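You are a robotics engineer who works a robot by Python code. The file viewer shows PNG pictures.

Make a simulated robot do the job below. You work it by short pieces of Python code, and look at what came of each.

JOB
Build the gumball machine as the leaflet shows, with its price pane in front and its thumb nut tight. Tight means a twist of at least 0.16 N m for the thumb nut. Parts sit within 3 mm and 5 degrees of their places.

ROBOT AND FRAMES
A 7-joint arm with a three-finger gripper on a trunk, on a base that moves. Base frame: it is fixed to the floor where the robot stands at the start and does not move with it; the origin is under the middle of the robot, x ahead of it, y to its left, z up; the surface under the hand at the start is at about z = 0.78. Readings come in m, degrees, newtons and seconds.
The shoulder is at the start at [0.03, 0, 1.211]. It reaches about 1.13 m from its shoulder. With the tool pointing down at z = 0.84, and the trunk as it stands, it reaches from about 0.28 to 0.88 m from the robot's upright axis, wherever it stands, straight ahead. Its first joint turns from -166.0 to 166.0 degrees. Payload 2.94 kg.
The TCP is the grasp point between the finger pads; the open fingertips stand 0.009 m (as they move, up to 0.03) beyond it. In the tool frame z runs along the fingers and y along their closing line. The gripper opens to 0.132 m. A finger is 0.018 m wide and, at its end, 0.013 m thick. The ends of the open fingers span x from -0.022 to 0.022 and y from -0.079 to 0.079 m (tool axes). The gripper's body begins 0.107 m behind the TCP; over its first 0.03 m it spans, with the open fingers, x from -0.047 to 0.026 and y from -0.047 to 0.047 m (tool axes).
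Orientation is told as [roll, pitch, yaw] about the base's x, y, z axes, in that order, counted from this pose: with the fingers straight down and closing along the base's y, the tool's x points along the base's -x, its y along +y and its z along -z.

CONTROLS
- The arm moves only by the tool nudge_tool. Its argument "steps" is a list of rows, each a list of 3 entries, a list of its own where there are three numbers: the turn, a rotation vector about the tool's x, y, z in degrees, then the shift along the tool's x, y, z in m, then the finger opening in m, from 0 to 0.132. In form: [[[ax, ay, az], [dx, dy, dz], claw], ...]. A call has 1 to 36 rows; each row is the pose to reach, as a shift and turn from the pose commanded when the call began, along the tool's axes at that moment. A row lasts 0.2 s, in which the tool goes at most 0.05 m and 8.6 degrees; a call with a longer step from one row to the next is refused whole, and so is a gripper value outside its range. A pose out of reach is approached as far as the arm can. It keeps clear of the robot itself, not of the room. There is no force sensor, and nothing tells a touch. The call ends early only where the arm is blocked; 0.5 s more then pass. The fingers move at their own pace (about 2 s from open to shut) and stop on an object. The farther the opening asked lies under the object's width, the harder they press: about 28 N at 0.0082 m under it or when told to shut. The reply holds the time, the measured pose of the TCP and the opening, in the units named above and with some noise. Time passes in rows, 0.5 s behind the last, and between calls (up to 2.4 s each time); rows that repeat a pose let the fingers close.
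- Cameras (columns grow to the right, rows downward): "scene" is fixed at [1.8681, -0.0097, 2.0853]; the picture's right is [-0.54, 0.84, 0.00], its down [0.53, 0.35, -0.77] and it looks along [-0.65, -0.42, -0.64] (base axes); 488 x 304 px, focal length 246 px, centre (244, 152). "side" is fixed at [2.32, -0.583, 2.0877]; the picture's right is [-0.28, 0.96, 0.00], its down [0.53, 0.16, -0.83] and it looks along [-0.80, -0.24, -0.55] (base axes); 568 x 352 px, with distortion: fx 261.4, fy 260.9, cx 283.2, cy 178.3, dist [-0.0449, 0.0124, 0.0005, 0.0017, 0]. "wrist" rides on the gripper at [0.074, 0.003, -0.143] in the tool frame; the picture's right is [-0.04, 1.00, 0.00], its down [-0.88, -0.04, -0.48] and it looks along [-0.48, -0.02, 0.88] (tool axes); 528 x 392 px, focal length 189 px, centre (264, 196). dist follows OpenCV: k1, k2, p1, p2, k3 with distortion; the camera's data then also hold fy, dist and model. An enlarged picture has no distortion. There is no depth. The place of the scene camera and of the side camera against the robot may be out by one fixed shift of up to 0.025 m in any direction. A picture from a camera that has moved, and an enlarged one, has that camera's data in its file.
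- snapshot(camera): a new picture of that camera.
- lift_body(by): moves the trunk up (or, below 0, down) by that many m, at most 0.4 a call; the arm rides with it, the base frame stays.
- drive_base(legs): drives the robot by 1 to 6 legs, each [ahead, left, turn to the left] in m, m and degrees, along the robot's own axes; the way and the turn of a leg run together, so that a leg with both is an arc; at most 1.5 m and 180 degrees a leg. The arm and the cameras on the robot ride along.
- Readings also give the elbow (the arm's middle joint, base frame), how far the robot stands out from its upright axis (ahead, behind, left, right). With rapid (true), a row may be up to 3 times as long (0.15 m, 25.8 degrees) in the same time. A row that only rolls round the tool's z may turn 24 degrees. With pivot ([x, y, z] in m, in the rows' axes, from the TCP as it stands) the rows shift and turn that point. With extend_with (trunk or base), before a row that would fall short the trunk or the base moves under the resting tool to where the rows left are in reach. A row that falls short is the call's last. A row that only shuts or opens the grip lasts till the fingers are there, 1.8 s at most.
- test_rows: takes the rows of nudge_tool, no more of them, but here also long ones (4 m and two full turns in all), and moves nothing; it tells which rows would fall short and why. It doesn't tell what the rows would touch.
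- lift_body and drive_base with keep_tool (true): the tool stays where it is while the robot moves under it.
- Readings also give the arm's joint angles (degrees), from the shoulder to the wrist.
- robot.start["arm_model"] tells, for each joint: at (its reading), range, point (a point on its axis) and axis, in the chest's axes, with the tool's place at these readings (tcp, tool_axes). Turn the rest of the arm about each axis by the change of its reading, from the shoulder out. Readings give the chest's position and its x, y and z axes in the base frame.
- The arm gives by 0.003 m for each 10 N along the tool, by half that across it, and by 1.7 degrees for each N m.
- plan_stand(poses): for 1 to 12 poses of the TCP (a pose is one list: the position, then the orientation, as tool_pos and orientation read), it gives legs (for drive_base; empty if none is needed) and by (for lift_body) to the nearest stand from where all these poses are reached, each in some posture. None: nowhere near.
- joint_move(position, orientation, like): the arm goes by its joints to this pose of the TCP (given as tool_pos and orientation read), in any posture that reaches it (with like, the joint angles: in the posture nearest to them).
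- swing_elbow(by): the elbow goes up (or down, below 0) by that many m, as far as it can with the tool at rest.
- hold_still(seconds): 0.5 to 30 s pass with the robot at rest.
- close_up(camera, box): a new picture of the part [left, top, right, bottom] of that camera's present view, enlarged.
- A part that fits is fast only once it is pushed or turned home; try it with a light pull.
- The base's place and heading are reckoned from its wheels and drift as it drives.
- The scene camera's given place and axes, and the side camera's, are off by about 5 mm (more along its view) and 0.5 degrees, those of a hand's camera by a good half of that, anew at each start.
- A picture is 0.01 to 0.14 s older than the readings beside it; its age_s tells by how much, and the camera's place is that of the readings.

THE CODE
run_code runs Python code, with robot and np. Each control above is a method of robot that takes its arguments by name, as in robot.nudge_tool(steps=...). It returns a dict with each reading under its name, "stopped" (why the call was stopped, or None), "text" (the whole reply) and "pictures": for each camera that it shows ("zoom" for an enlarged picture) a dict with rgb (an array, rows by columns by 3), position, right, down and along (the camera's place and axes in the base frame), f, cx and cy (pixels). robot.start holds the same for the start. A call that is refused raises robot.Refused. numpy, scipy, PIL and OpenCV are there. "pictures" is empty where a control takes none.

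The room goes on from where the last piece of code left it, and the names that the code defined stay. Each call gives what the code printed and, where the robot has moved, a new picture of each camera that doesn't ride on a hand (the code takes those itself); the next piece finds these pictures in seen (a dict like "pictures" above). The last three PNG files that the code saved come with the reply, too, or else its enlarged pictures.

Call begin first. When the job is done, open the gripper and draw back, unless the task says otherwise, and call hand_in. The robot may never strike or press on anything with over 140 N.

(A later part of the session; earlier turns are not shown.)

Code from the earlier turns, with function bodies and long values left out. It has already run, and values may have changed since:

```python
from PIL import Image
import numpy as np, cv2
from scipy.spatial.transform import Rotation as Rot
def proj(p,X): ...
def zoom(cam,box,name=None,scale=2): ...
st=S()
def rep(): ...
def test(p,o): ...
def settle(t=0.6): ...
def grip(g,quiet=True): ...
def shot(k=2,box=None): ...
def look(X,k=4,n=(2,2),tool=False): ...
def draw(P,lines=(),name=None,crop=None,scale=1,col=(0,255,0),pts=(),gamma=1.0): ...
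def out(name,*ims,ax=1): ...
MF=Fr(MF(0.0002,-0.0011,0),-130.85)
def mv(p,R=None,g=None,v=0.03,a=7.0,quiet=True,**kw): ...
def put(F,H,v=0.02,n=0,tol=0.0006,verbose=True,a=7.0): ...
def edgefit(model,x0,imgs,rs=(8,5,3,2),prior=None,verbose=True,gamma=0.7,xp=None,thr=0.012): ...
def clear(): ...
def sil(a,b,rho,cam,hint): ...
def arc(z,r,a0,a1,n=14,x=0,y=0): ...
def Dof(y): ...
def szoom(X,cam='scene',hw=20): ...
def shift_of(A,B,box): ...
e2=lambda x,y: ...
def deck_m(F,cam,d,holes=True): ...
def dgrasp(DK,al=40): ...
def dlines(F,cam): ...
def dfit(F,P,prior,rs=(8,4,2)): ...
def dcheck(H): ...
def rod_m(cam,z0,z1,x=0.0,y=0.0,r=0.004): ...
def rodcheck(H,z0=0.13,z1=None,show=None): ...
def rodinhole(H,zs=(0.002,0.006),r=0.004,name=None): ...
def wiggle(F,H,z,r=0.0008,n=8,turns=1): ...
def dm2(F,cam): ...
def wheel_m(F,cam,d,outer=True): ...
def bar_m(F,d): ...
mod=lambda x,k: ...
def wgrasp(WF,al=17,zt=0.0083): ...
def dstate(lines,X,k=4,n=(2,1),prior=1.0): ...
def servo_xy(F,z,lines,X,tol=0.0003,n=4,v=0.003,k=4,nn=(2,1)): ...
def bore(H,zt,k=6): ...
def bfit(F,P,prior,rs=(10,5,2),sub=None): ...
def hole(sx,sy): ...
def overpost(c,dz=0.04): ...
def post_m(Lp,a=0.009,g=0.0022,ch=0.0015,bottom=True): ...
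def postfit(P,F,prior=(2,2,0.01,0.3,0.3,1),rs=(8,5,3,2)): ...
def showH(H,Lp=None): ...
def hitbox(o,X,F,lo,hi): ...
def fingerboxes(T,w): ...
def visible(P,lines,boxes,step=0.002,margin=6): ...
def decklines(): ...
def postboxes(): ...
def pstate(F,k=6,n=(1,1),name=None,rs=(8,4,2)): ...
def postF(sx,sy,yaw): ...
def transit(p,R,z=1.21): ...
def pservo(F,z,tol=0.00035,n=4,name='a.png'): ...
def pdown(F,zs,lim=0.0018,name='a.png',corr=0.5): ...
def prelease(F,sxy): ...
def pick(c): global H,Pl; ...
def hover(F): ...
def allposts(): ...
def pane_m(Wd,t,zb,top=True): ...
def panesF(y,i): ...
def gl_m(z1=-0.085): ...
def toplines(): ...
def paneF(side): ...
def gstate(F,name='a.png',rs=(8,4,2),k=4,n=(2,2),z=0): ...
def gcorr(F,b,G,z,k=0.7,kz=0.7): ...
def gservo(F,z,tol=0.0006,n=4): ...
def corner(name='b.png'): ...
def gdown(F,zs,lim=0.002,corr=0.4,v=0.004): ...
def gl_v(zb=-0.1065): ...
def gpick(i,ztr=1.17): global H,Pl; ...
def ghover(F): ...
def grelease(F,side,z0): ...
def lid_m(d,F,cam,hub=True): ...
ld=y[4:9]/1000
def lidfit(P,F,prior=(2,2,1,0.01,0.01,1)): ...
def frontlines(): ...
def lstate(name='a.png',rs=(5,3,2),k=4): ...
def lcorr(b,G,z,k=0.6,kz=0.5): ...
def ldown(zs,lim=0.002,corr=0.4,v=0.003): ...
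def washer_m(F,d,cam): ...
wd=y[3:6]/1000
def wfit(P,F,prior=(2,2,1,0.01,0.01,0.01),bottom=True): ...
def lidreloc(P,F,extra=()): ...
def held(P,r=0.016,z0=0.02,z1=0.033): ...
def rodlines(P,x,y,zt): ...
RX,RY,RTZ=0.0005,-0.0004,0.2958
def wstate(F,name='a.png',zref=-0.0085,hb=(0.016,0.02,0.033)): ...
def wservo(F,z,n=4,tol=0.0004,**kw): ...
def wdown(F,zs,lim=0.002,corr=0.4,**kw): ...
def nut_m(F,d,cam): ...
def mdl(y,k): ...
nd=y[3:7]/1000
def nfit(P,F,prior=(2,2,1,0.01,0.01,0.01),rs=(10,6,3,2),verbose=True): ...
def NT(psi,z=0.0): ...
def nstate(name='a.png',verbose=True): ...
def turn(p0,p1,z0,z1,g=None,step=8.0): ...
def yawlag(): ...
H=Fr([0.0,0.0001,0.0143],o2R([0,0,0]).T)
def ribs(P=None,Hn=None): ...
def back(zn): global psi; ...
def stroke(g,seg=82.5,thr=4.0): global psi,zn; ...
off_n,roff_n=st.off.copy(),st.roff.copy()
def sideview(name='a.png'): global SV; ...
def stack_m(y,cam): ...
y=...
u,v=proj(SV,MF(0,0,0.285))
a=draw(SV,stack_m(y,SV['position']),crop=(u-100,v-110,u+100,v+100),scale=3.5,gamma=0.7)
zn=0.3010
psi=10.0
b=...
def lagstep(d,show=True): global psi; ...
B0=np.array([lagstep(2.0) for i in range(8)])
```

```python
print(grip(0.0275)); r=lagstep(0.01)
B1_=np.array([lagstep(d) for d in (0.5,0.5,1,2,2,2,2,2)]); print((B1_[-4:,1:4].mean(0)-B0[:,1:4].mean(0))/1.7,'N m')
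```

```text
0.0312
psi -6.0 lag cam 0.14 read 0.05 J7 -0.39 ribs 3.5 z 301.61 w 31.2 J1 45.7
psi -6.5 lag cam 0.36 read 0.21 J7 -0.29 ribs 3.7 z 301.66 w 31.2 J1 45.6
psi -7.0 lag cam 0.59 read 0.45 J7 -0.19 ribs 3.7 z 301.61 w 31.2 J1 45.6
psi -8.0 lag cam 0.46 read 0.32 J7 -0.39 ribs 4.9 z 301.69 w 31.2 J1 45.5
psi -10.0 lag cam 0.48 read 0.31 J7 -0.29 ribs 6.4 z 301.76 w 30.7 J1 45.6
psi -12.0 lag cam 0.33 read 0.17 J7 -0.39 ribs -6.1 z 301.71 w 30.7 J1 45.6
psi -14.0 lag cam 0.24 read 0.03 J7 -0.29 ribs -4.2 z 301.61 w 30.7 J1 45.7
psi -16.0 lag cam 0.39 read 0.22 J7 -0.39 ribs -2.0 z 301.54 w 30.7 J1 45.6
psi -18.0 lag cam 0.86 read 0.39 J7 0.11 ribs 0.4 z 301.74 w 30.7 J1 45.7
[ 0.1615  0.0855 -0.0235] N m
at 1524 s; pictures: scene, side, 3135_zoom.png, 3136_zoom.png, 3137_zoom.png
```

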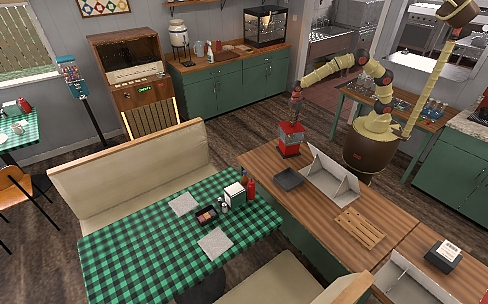

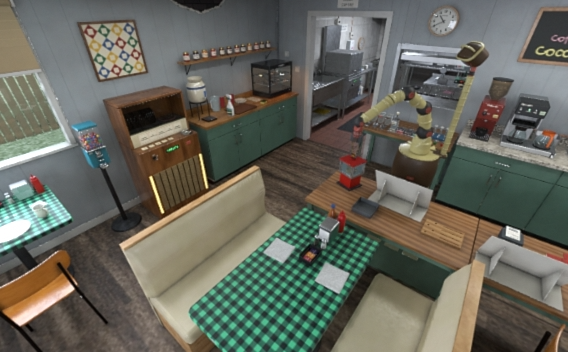

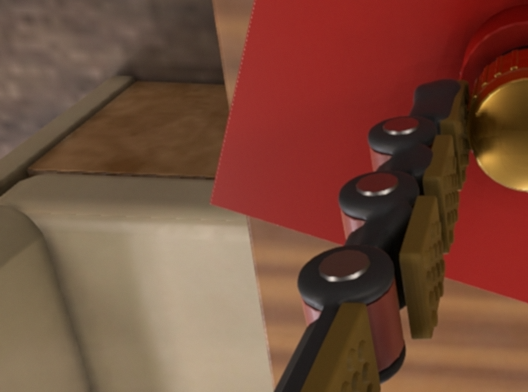

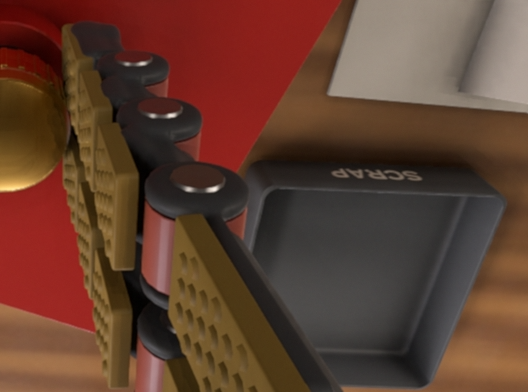

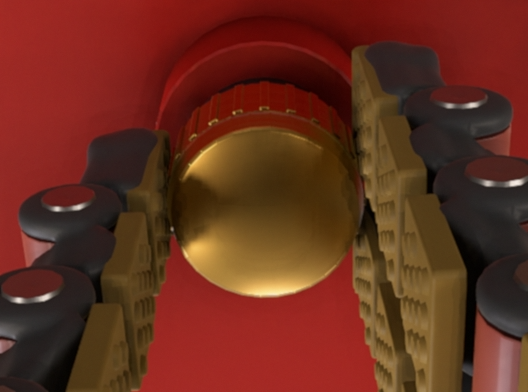

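```python
print(grip(0.0)); r=lagstep(0.01)
B2_=np.array([lagstep(d) for d in (0.4,0.4,0.4,0.5,1,1,2,2,2,3,3)]); print((B2_[-5:,1:3].mean(0)-B0[:,1:3].mean(0))/1.7,'N m', 'lid',st.lidyaw)
draw(st.P6,name='a.png',gamma=0.7);
```

```text
0.0307
psi -18.0 lag cam 0.49 read 0.06 J7 -0.48 ribs 0.1 z 301.80 w 30.7 J1 45.6
psi -18.4 lag cam 0.70 read 0.25 J7 0.02 ribs 0.8 z 301.73 w 30.7 J1 45.7
psi -18.8 lag cam 0.93 read 0.55 J7 0.12 ribs 0.5 z 301.73 w 30.7 J1 45.7
psi -19.2 lag cam 0.75 read 0.39 J7 -0.08 ribs 1.0 z 301.71 w 30.7 J1 45.7
psi -19.7 lag cam 0.65 read 0.34 J7 -0.28 ribs 1.5 z 301.65 w 30.7 J1 45.6
psi -20.7 lag cam 1.18 read 0.77 J7 0.42 ribs 2.3 z 301.67 w 30.7 J1 45.7
psi -21.7 lag cam 1.16 read 0.73 J7 0.22 ribs 3.1 z 301.67 w 30.7 J1 45.7
psi -23.7 lag cam 0.92 read 0.73 J7 -0.08 ribs 4.7 z 301.27 w 30.7 J1 45.5
psi -25.7 lag cam 1.27 read 0.79 J7 0.32 ribs 6.1 z 301.57 w 30.7 J1 45.6
psi -27.7 lag cam 1.23 read 1.01 J7 0.42 ribs -6.6 z 301.12 w 30.7 J1 45.6
psi -30.7 lag cam 0.90 read 0.77 J7 0.52 ribs -3.7 z 301.23 w 31.0 J1 45.8
psi -33.7 lag cam 0.67 read 0.53 J7 0.02 ribs 0.4 z 301.16 w 30.7 J1 45.7
[0.4819 0.4154] N m lid -0.14381251745233473
at 1537 s; pictures: scene, side, a.png
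```

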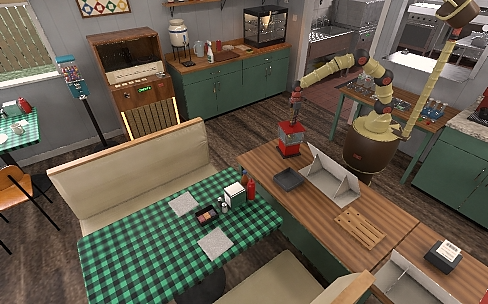

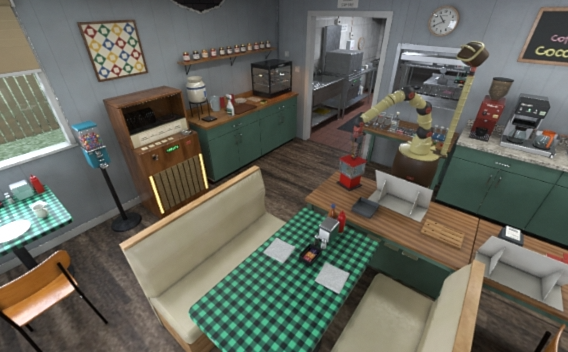

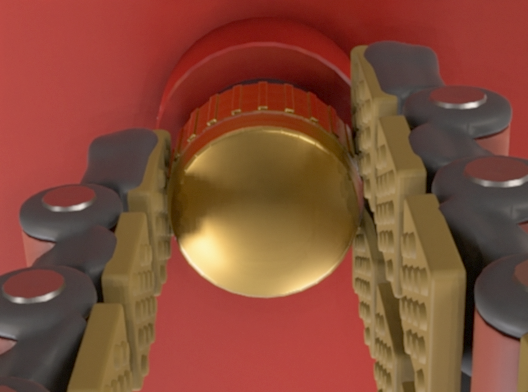

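```python
turn(psi,psi-28,zn,zn,step=4.0); psi-=28
B3_=np.array([lagstep(d) for d in (1,1)])
print('open',grip(0.046)); r=lagstep(0.01)
B4_=np.array([lagstep(1.0) for i in range(4)]); print('zero after',B4_[:,1:3].mean(0),'lid',st.lidyaw)
print('twist N m (readings)',((np.r_[B2_[4:,2],B3_[:,2]]-(B4_[:,2].mean()+B0[:,2].mean())/2)/1.7).round(2))
draw(st.P6,name='a.png',gamma=0.7);
```

```text
psi -62.7 lag cam 1.09 read 0.91 J7 0.72 ribs -3.2 z 300.85 w 30.7 J1 45.7
psi -63.7 lag cam 1.08 read 1.03 J7 0.72 ribs -2.1 z 300.77 w 30.7 J1 45.7
open 0.0458
psi -63.7 lag cam 0.25 read 0.14 J7 -0.07 ribs -0.6 z 300.75 w 45.8 J1 45.8
psi -64.7 lag cam 0.25 read 0.12 J7 -0.07 ribs 3.0 z 300.83 w 45.8 J1 45.8
psi -65.7 lag cam 0.25 read 0.09 J7 0.03 ribs 1.6 z 300.88 w 45.8 J1 45.8
psi -66.7 lag cam 0.24 read 0.13 J7 0.03 ribs 2.3 z 300.92 w 45.8 J1 45.8
psi -67.7 lag cam 0.23 read 0.16 J7 0.03 ribs 3.4 z 301.02 w 45.8 J1 45.8
zero after [0.2448 0.1256] lid -0.07121656563991695
twist N m (readings) [0.4  0.38 0.37 0.41 0.54 0.4  0.26 0.48 0.55]
at 1547 s; pictures: scene, side, a.png
```

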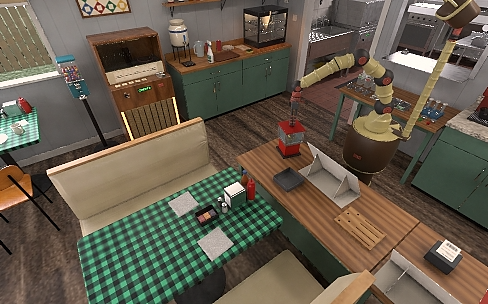

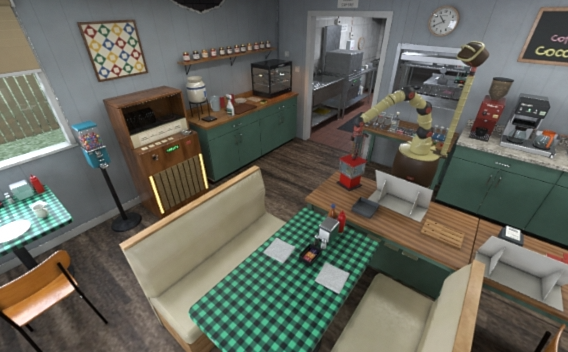

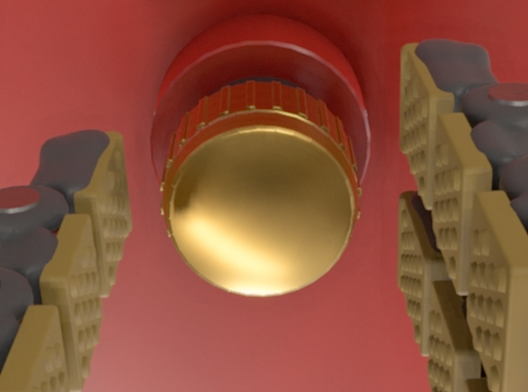

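```python
mv(st.tp+[0,0,0.07],v=0.015,g=0.06); st.off=np.zeros(3); st.roff=np.zeros(3)
mv(MF(0.12,0,0.39),[0,0,49.15],g=0.125,v=0.03)
t=test(MF(0.115,0,0.29),[0,-55,49.15]); print(t)
if 'every row' in t:
    mv(MF(0.125,0,0.31),[0,-42,49.15],v=0.02,a=5); mv(MF(0.115,0,0.29),[0,-55,49.15],v=0.01,a=4); settle(0.7); rep(); clear()
    SV=look(MF(0,0,0.285),6,(1,1)); u,v=proj(SV,MF(0,0,0.285)); print(MF.inv(SV['position']))
    a=draw(SV,crop=(u-130,v-130,u+130,v+100),scale=3,gamma=0.7)[::-1,::-1]
    S2=look(MF(0.03,0,0.16),3,(2,2)); out('a.png',np.ascontiguousarray(a)); out('b.png',np.ascontiguousarray(draw(S2,gamma=0.8)[::-1,::-1]))
```

```text
every row is in reach
t 1557 pos [ 0.2631 -0.6489  1.0718] ori [ -0.8 -55.   49.9] w 0.1249 err mm [0.1 1.  1.8] deg [-0.3 -0.3  0.1] J [68.4, 58.8, 12.1, 45.1, 38.5, 104.0, -137.8]
arm axis clearance: rod 0.298 leaflet 0.517 elbow [ 0.077 -0.427  1.375] wrist [ 0.12  -0.813  1.23 ] chest z 1.2251
[ 0.2811 -0.0017  0.3143]
at 1557 s; pictures: scene, side, a.png, b.png
```

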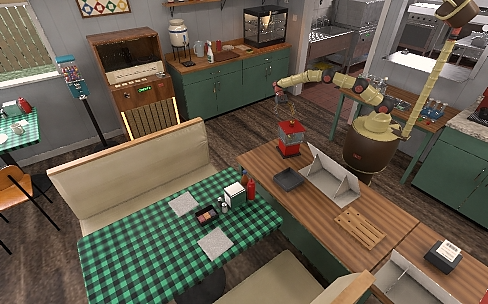

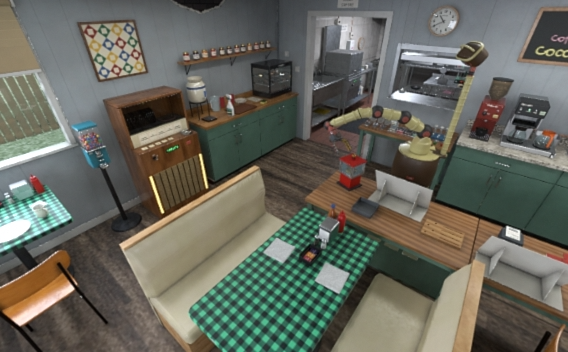

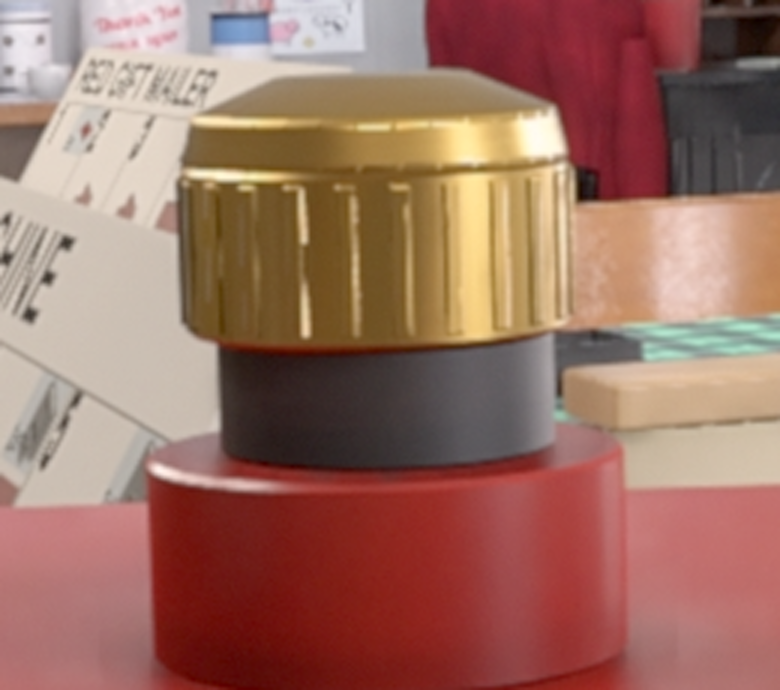

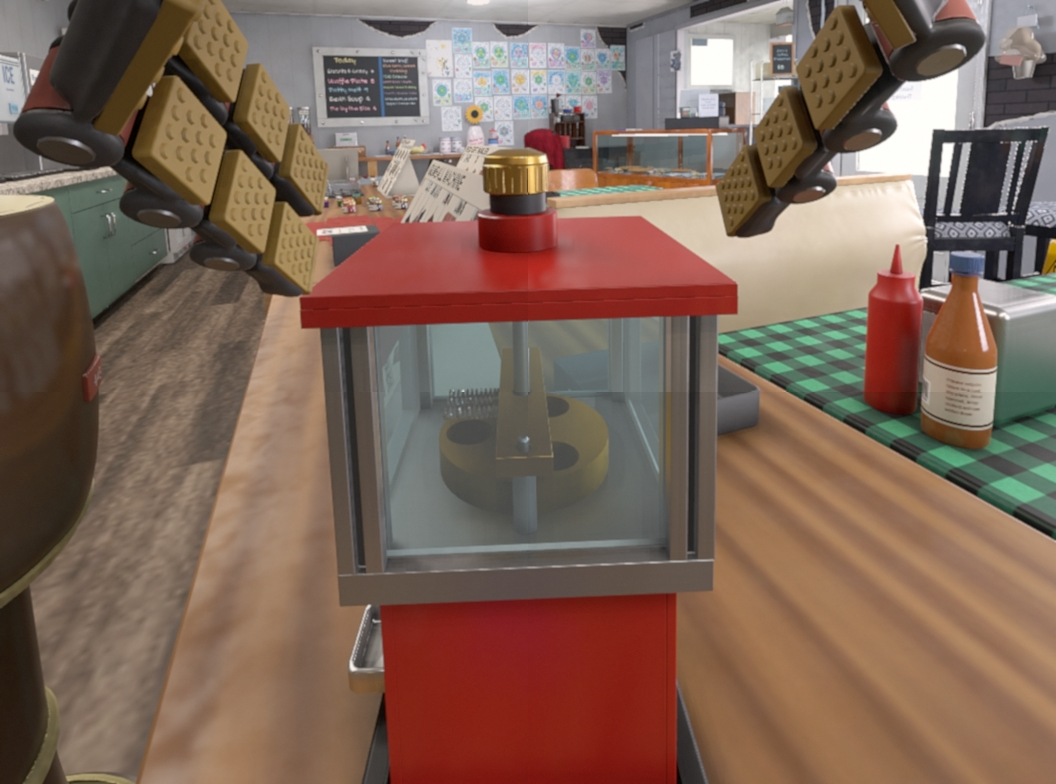

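```python
mv(MF(0.13,0,0.33),[0,-40,49.15],v=0.015,a=4); mv(MF(0.14,0,0.39),[0,0,49.15],v=0.025,a=5)
mv(MF(0,-0.14,0.39),[0,0,-40.85],v=0.03); ok=mv(MF(0,-0.15,0.25),[0,-15,-40.85],v=0.02,a=3); settle(0.7); rep()
S3=look(MF(0,-0.07,0.17),3,(2,2)); out('a.png',np.ascontiguousarray(draw(S3,gamma=0.8)[::-1,::-1]))
mv(MF(0,-0.15,0.39),[0,0,-40.85],v=0.025); mv([0.40,-0.22,1.22],[0,0,-25],v=0.035); settle(1.0); rep(); clear()
S4=shot(2); out('b.png',np.ascontiguousarray(draw(S4,gamma=0.8)[::-1,::-1]))
z1=zoom('scene',[230,100,470,250]); z0=np.array(Image.open('pics/002_zoom.png').convert('RGB')); out('c.png',cv2.resize(z0,None,fx=1.5,fy=1.5),cv2.resize(np.asarray(z1['rgb']),None,fx=1.5,fy=1.5))
```

```text
t 1567 pos [ 0.2254 -0.4626  1.0319] ori [  0.  -15.3 -40.9] w 0.1247 err mm [0.6 2.2 1.9] deg [-0.2 -0.2 -0. ] J [55.7, -4.5, 42.3, 105.9, 19.0, 24.1, -46.5]
t 1572 pos [ 0.3993 -0.219   1.2229] ori [  0.   -0.3 -25.1] w 0.1247 err mm [-0.7  1.   2.9] deg [-0.1 -0.3 -0.1] J [14.5, -13.1, 25.7, 105.7, 0.0, 61.3, -4.7]
arm axis clearance: rod 0.495 leaflet 0.400 elbow [ 0.066 -0.024  1.651] wrist [ 0.399 -0.215  1.492] chest z 1.2235
at 1572 s; pictures: scene, side, a.png, b.png, c.png
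```

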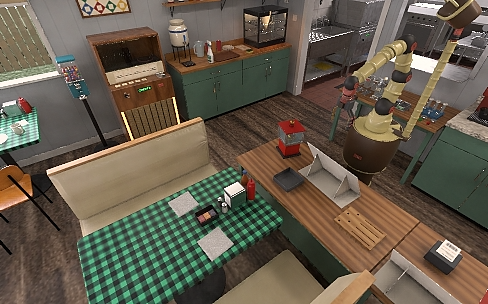

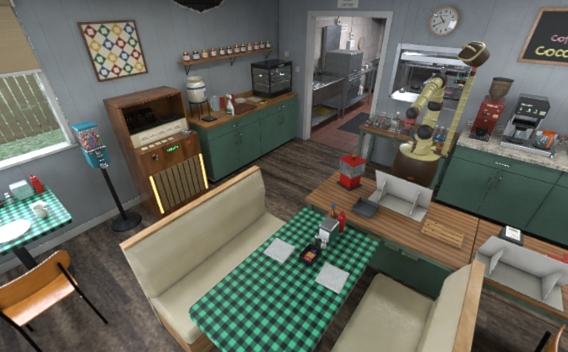

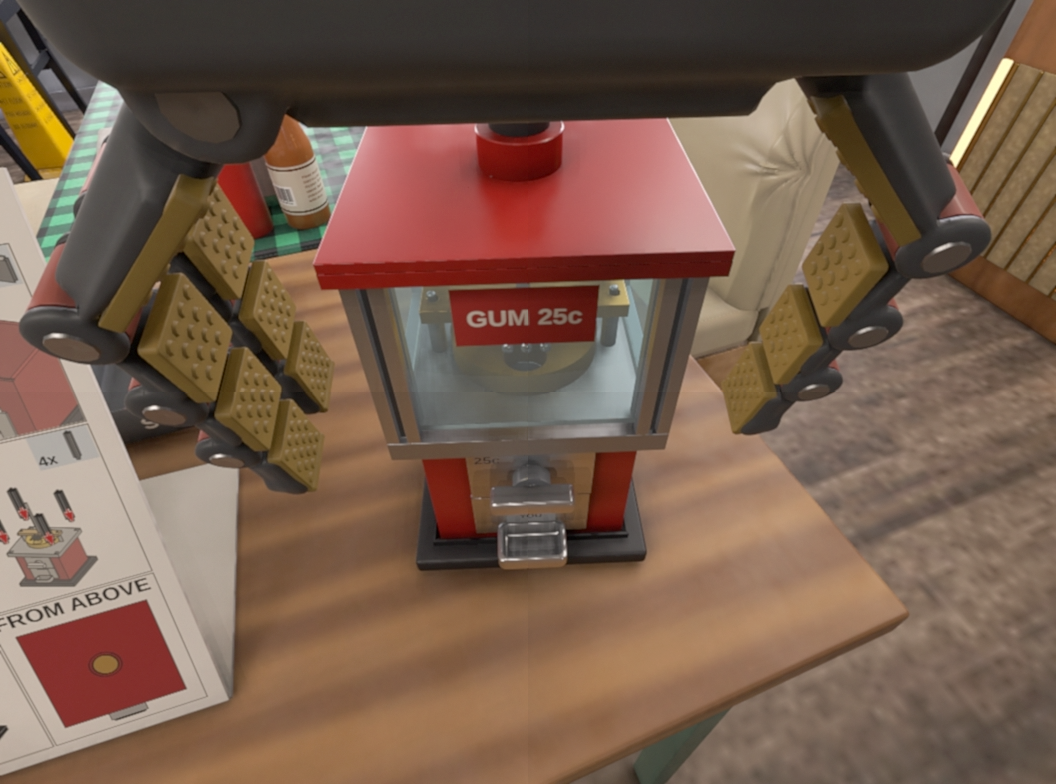

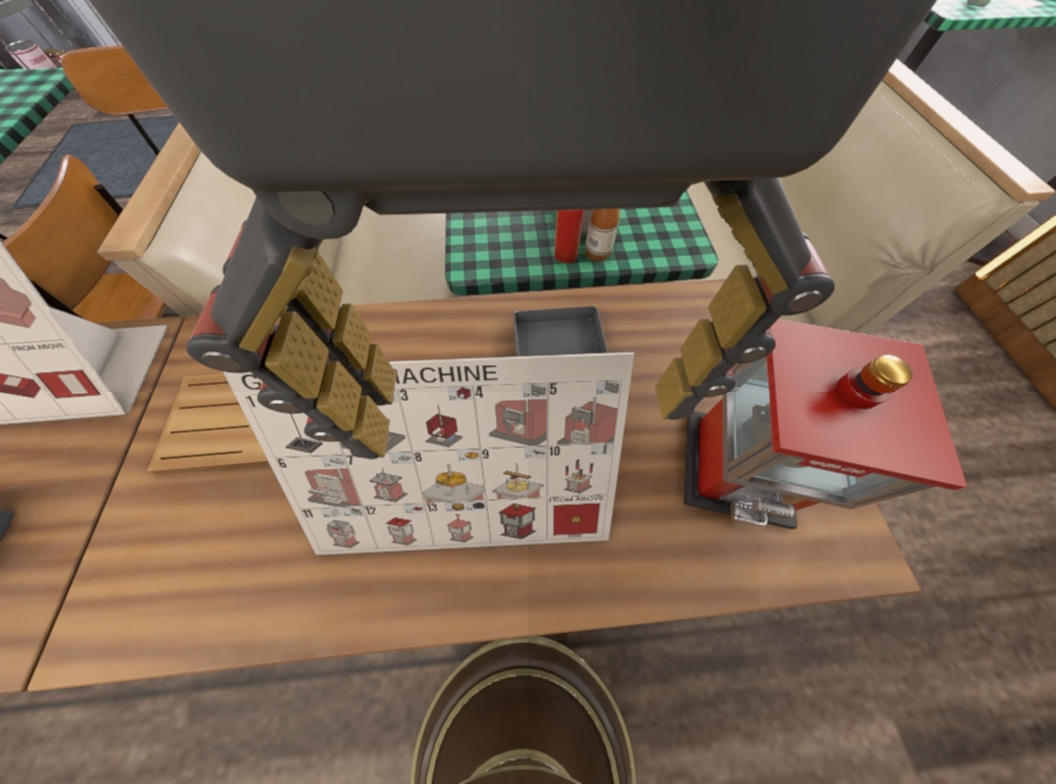

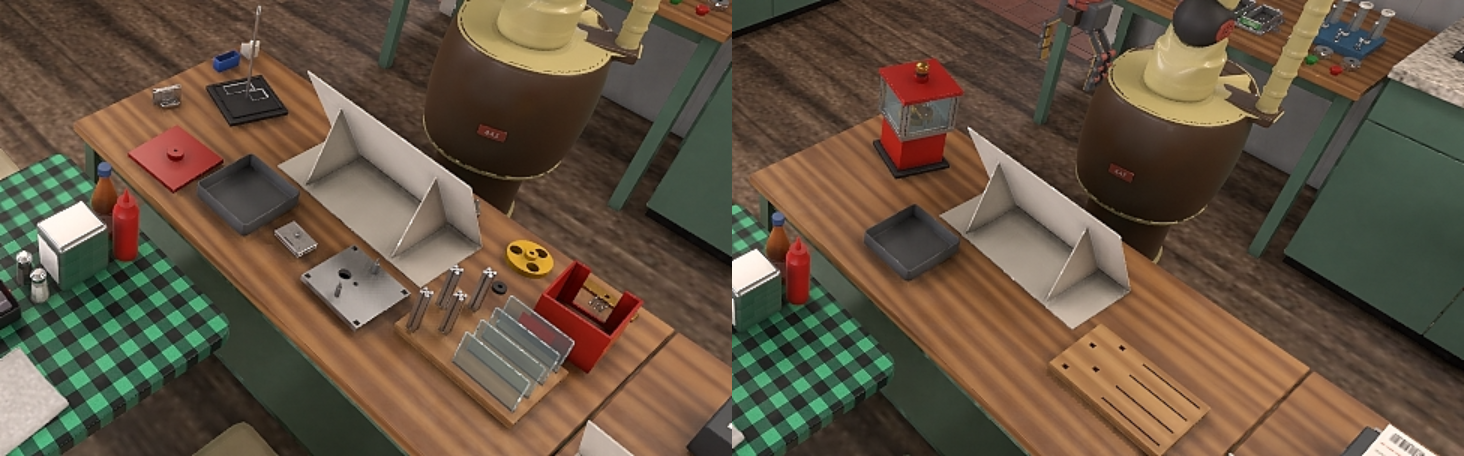

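Request:
hand_in()

```text
Handed in.
```

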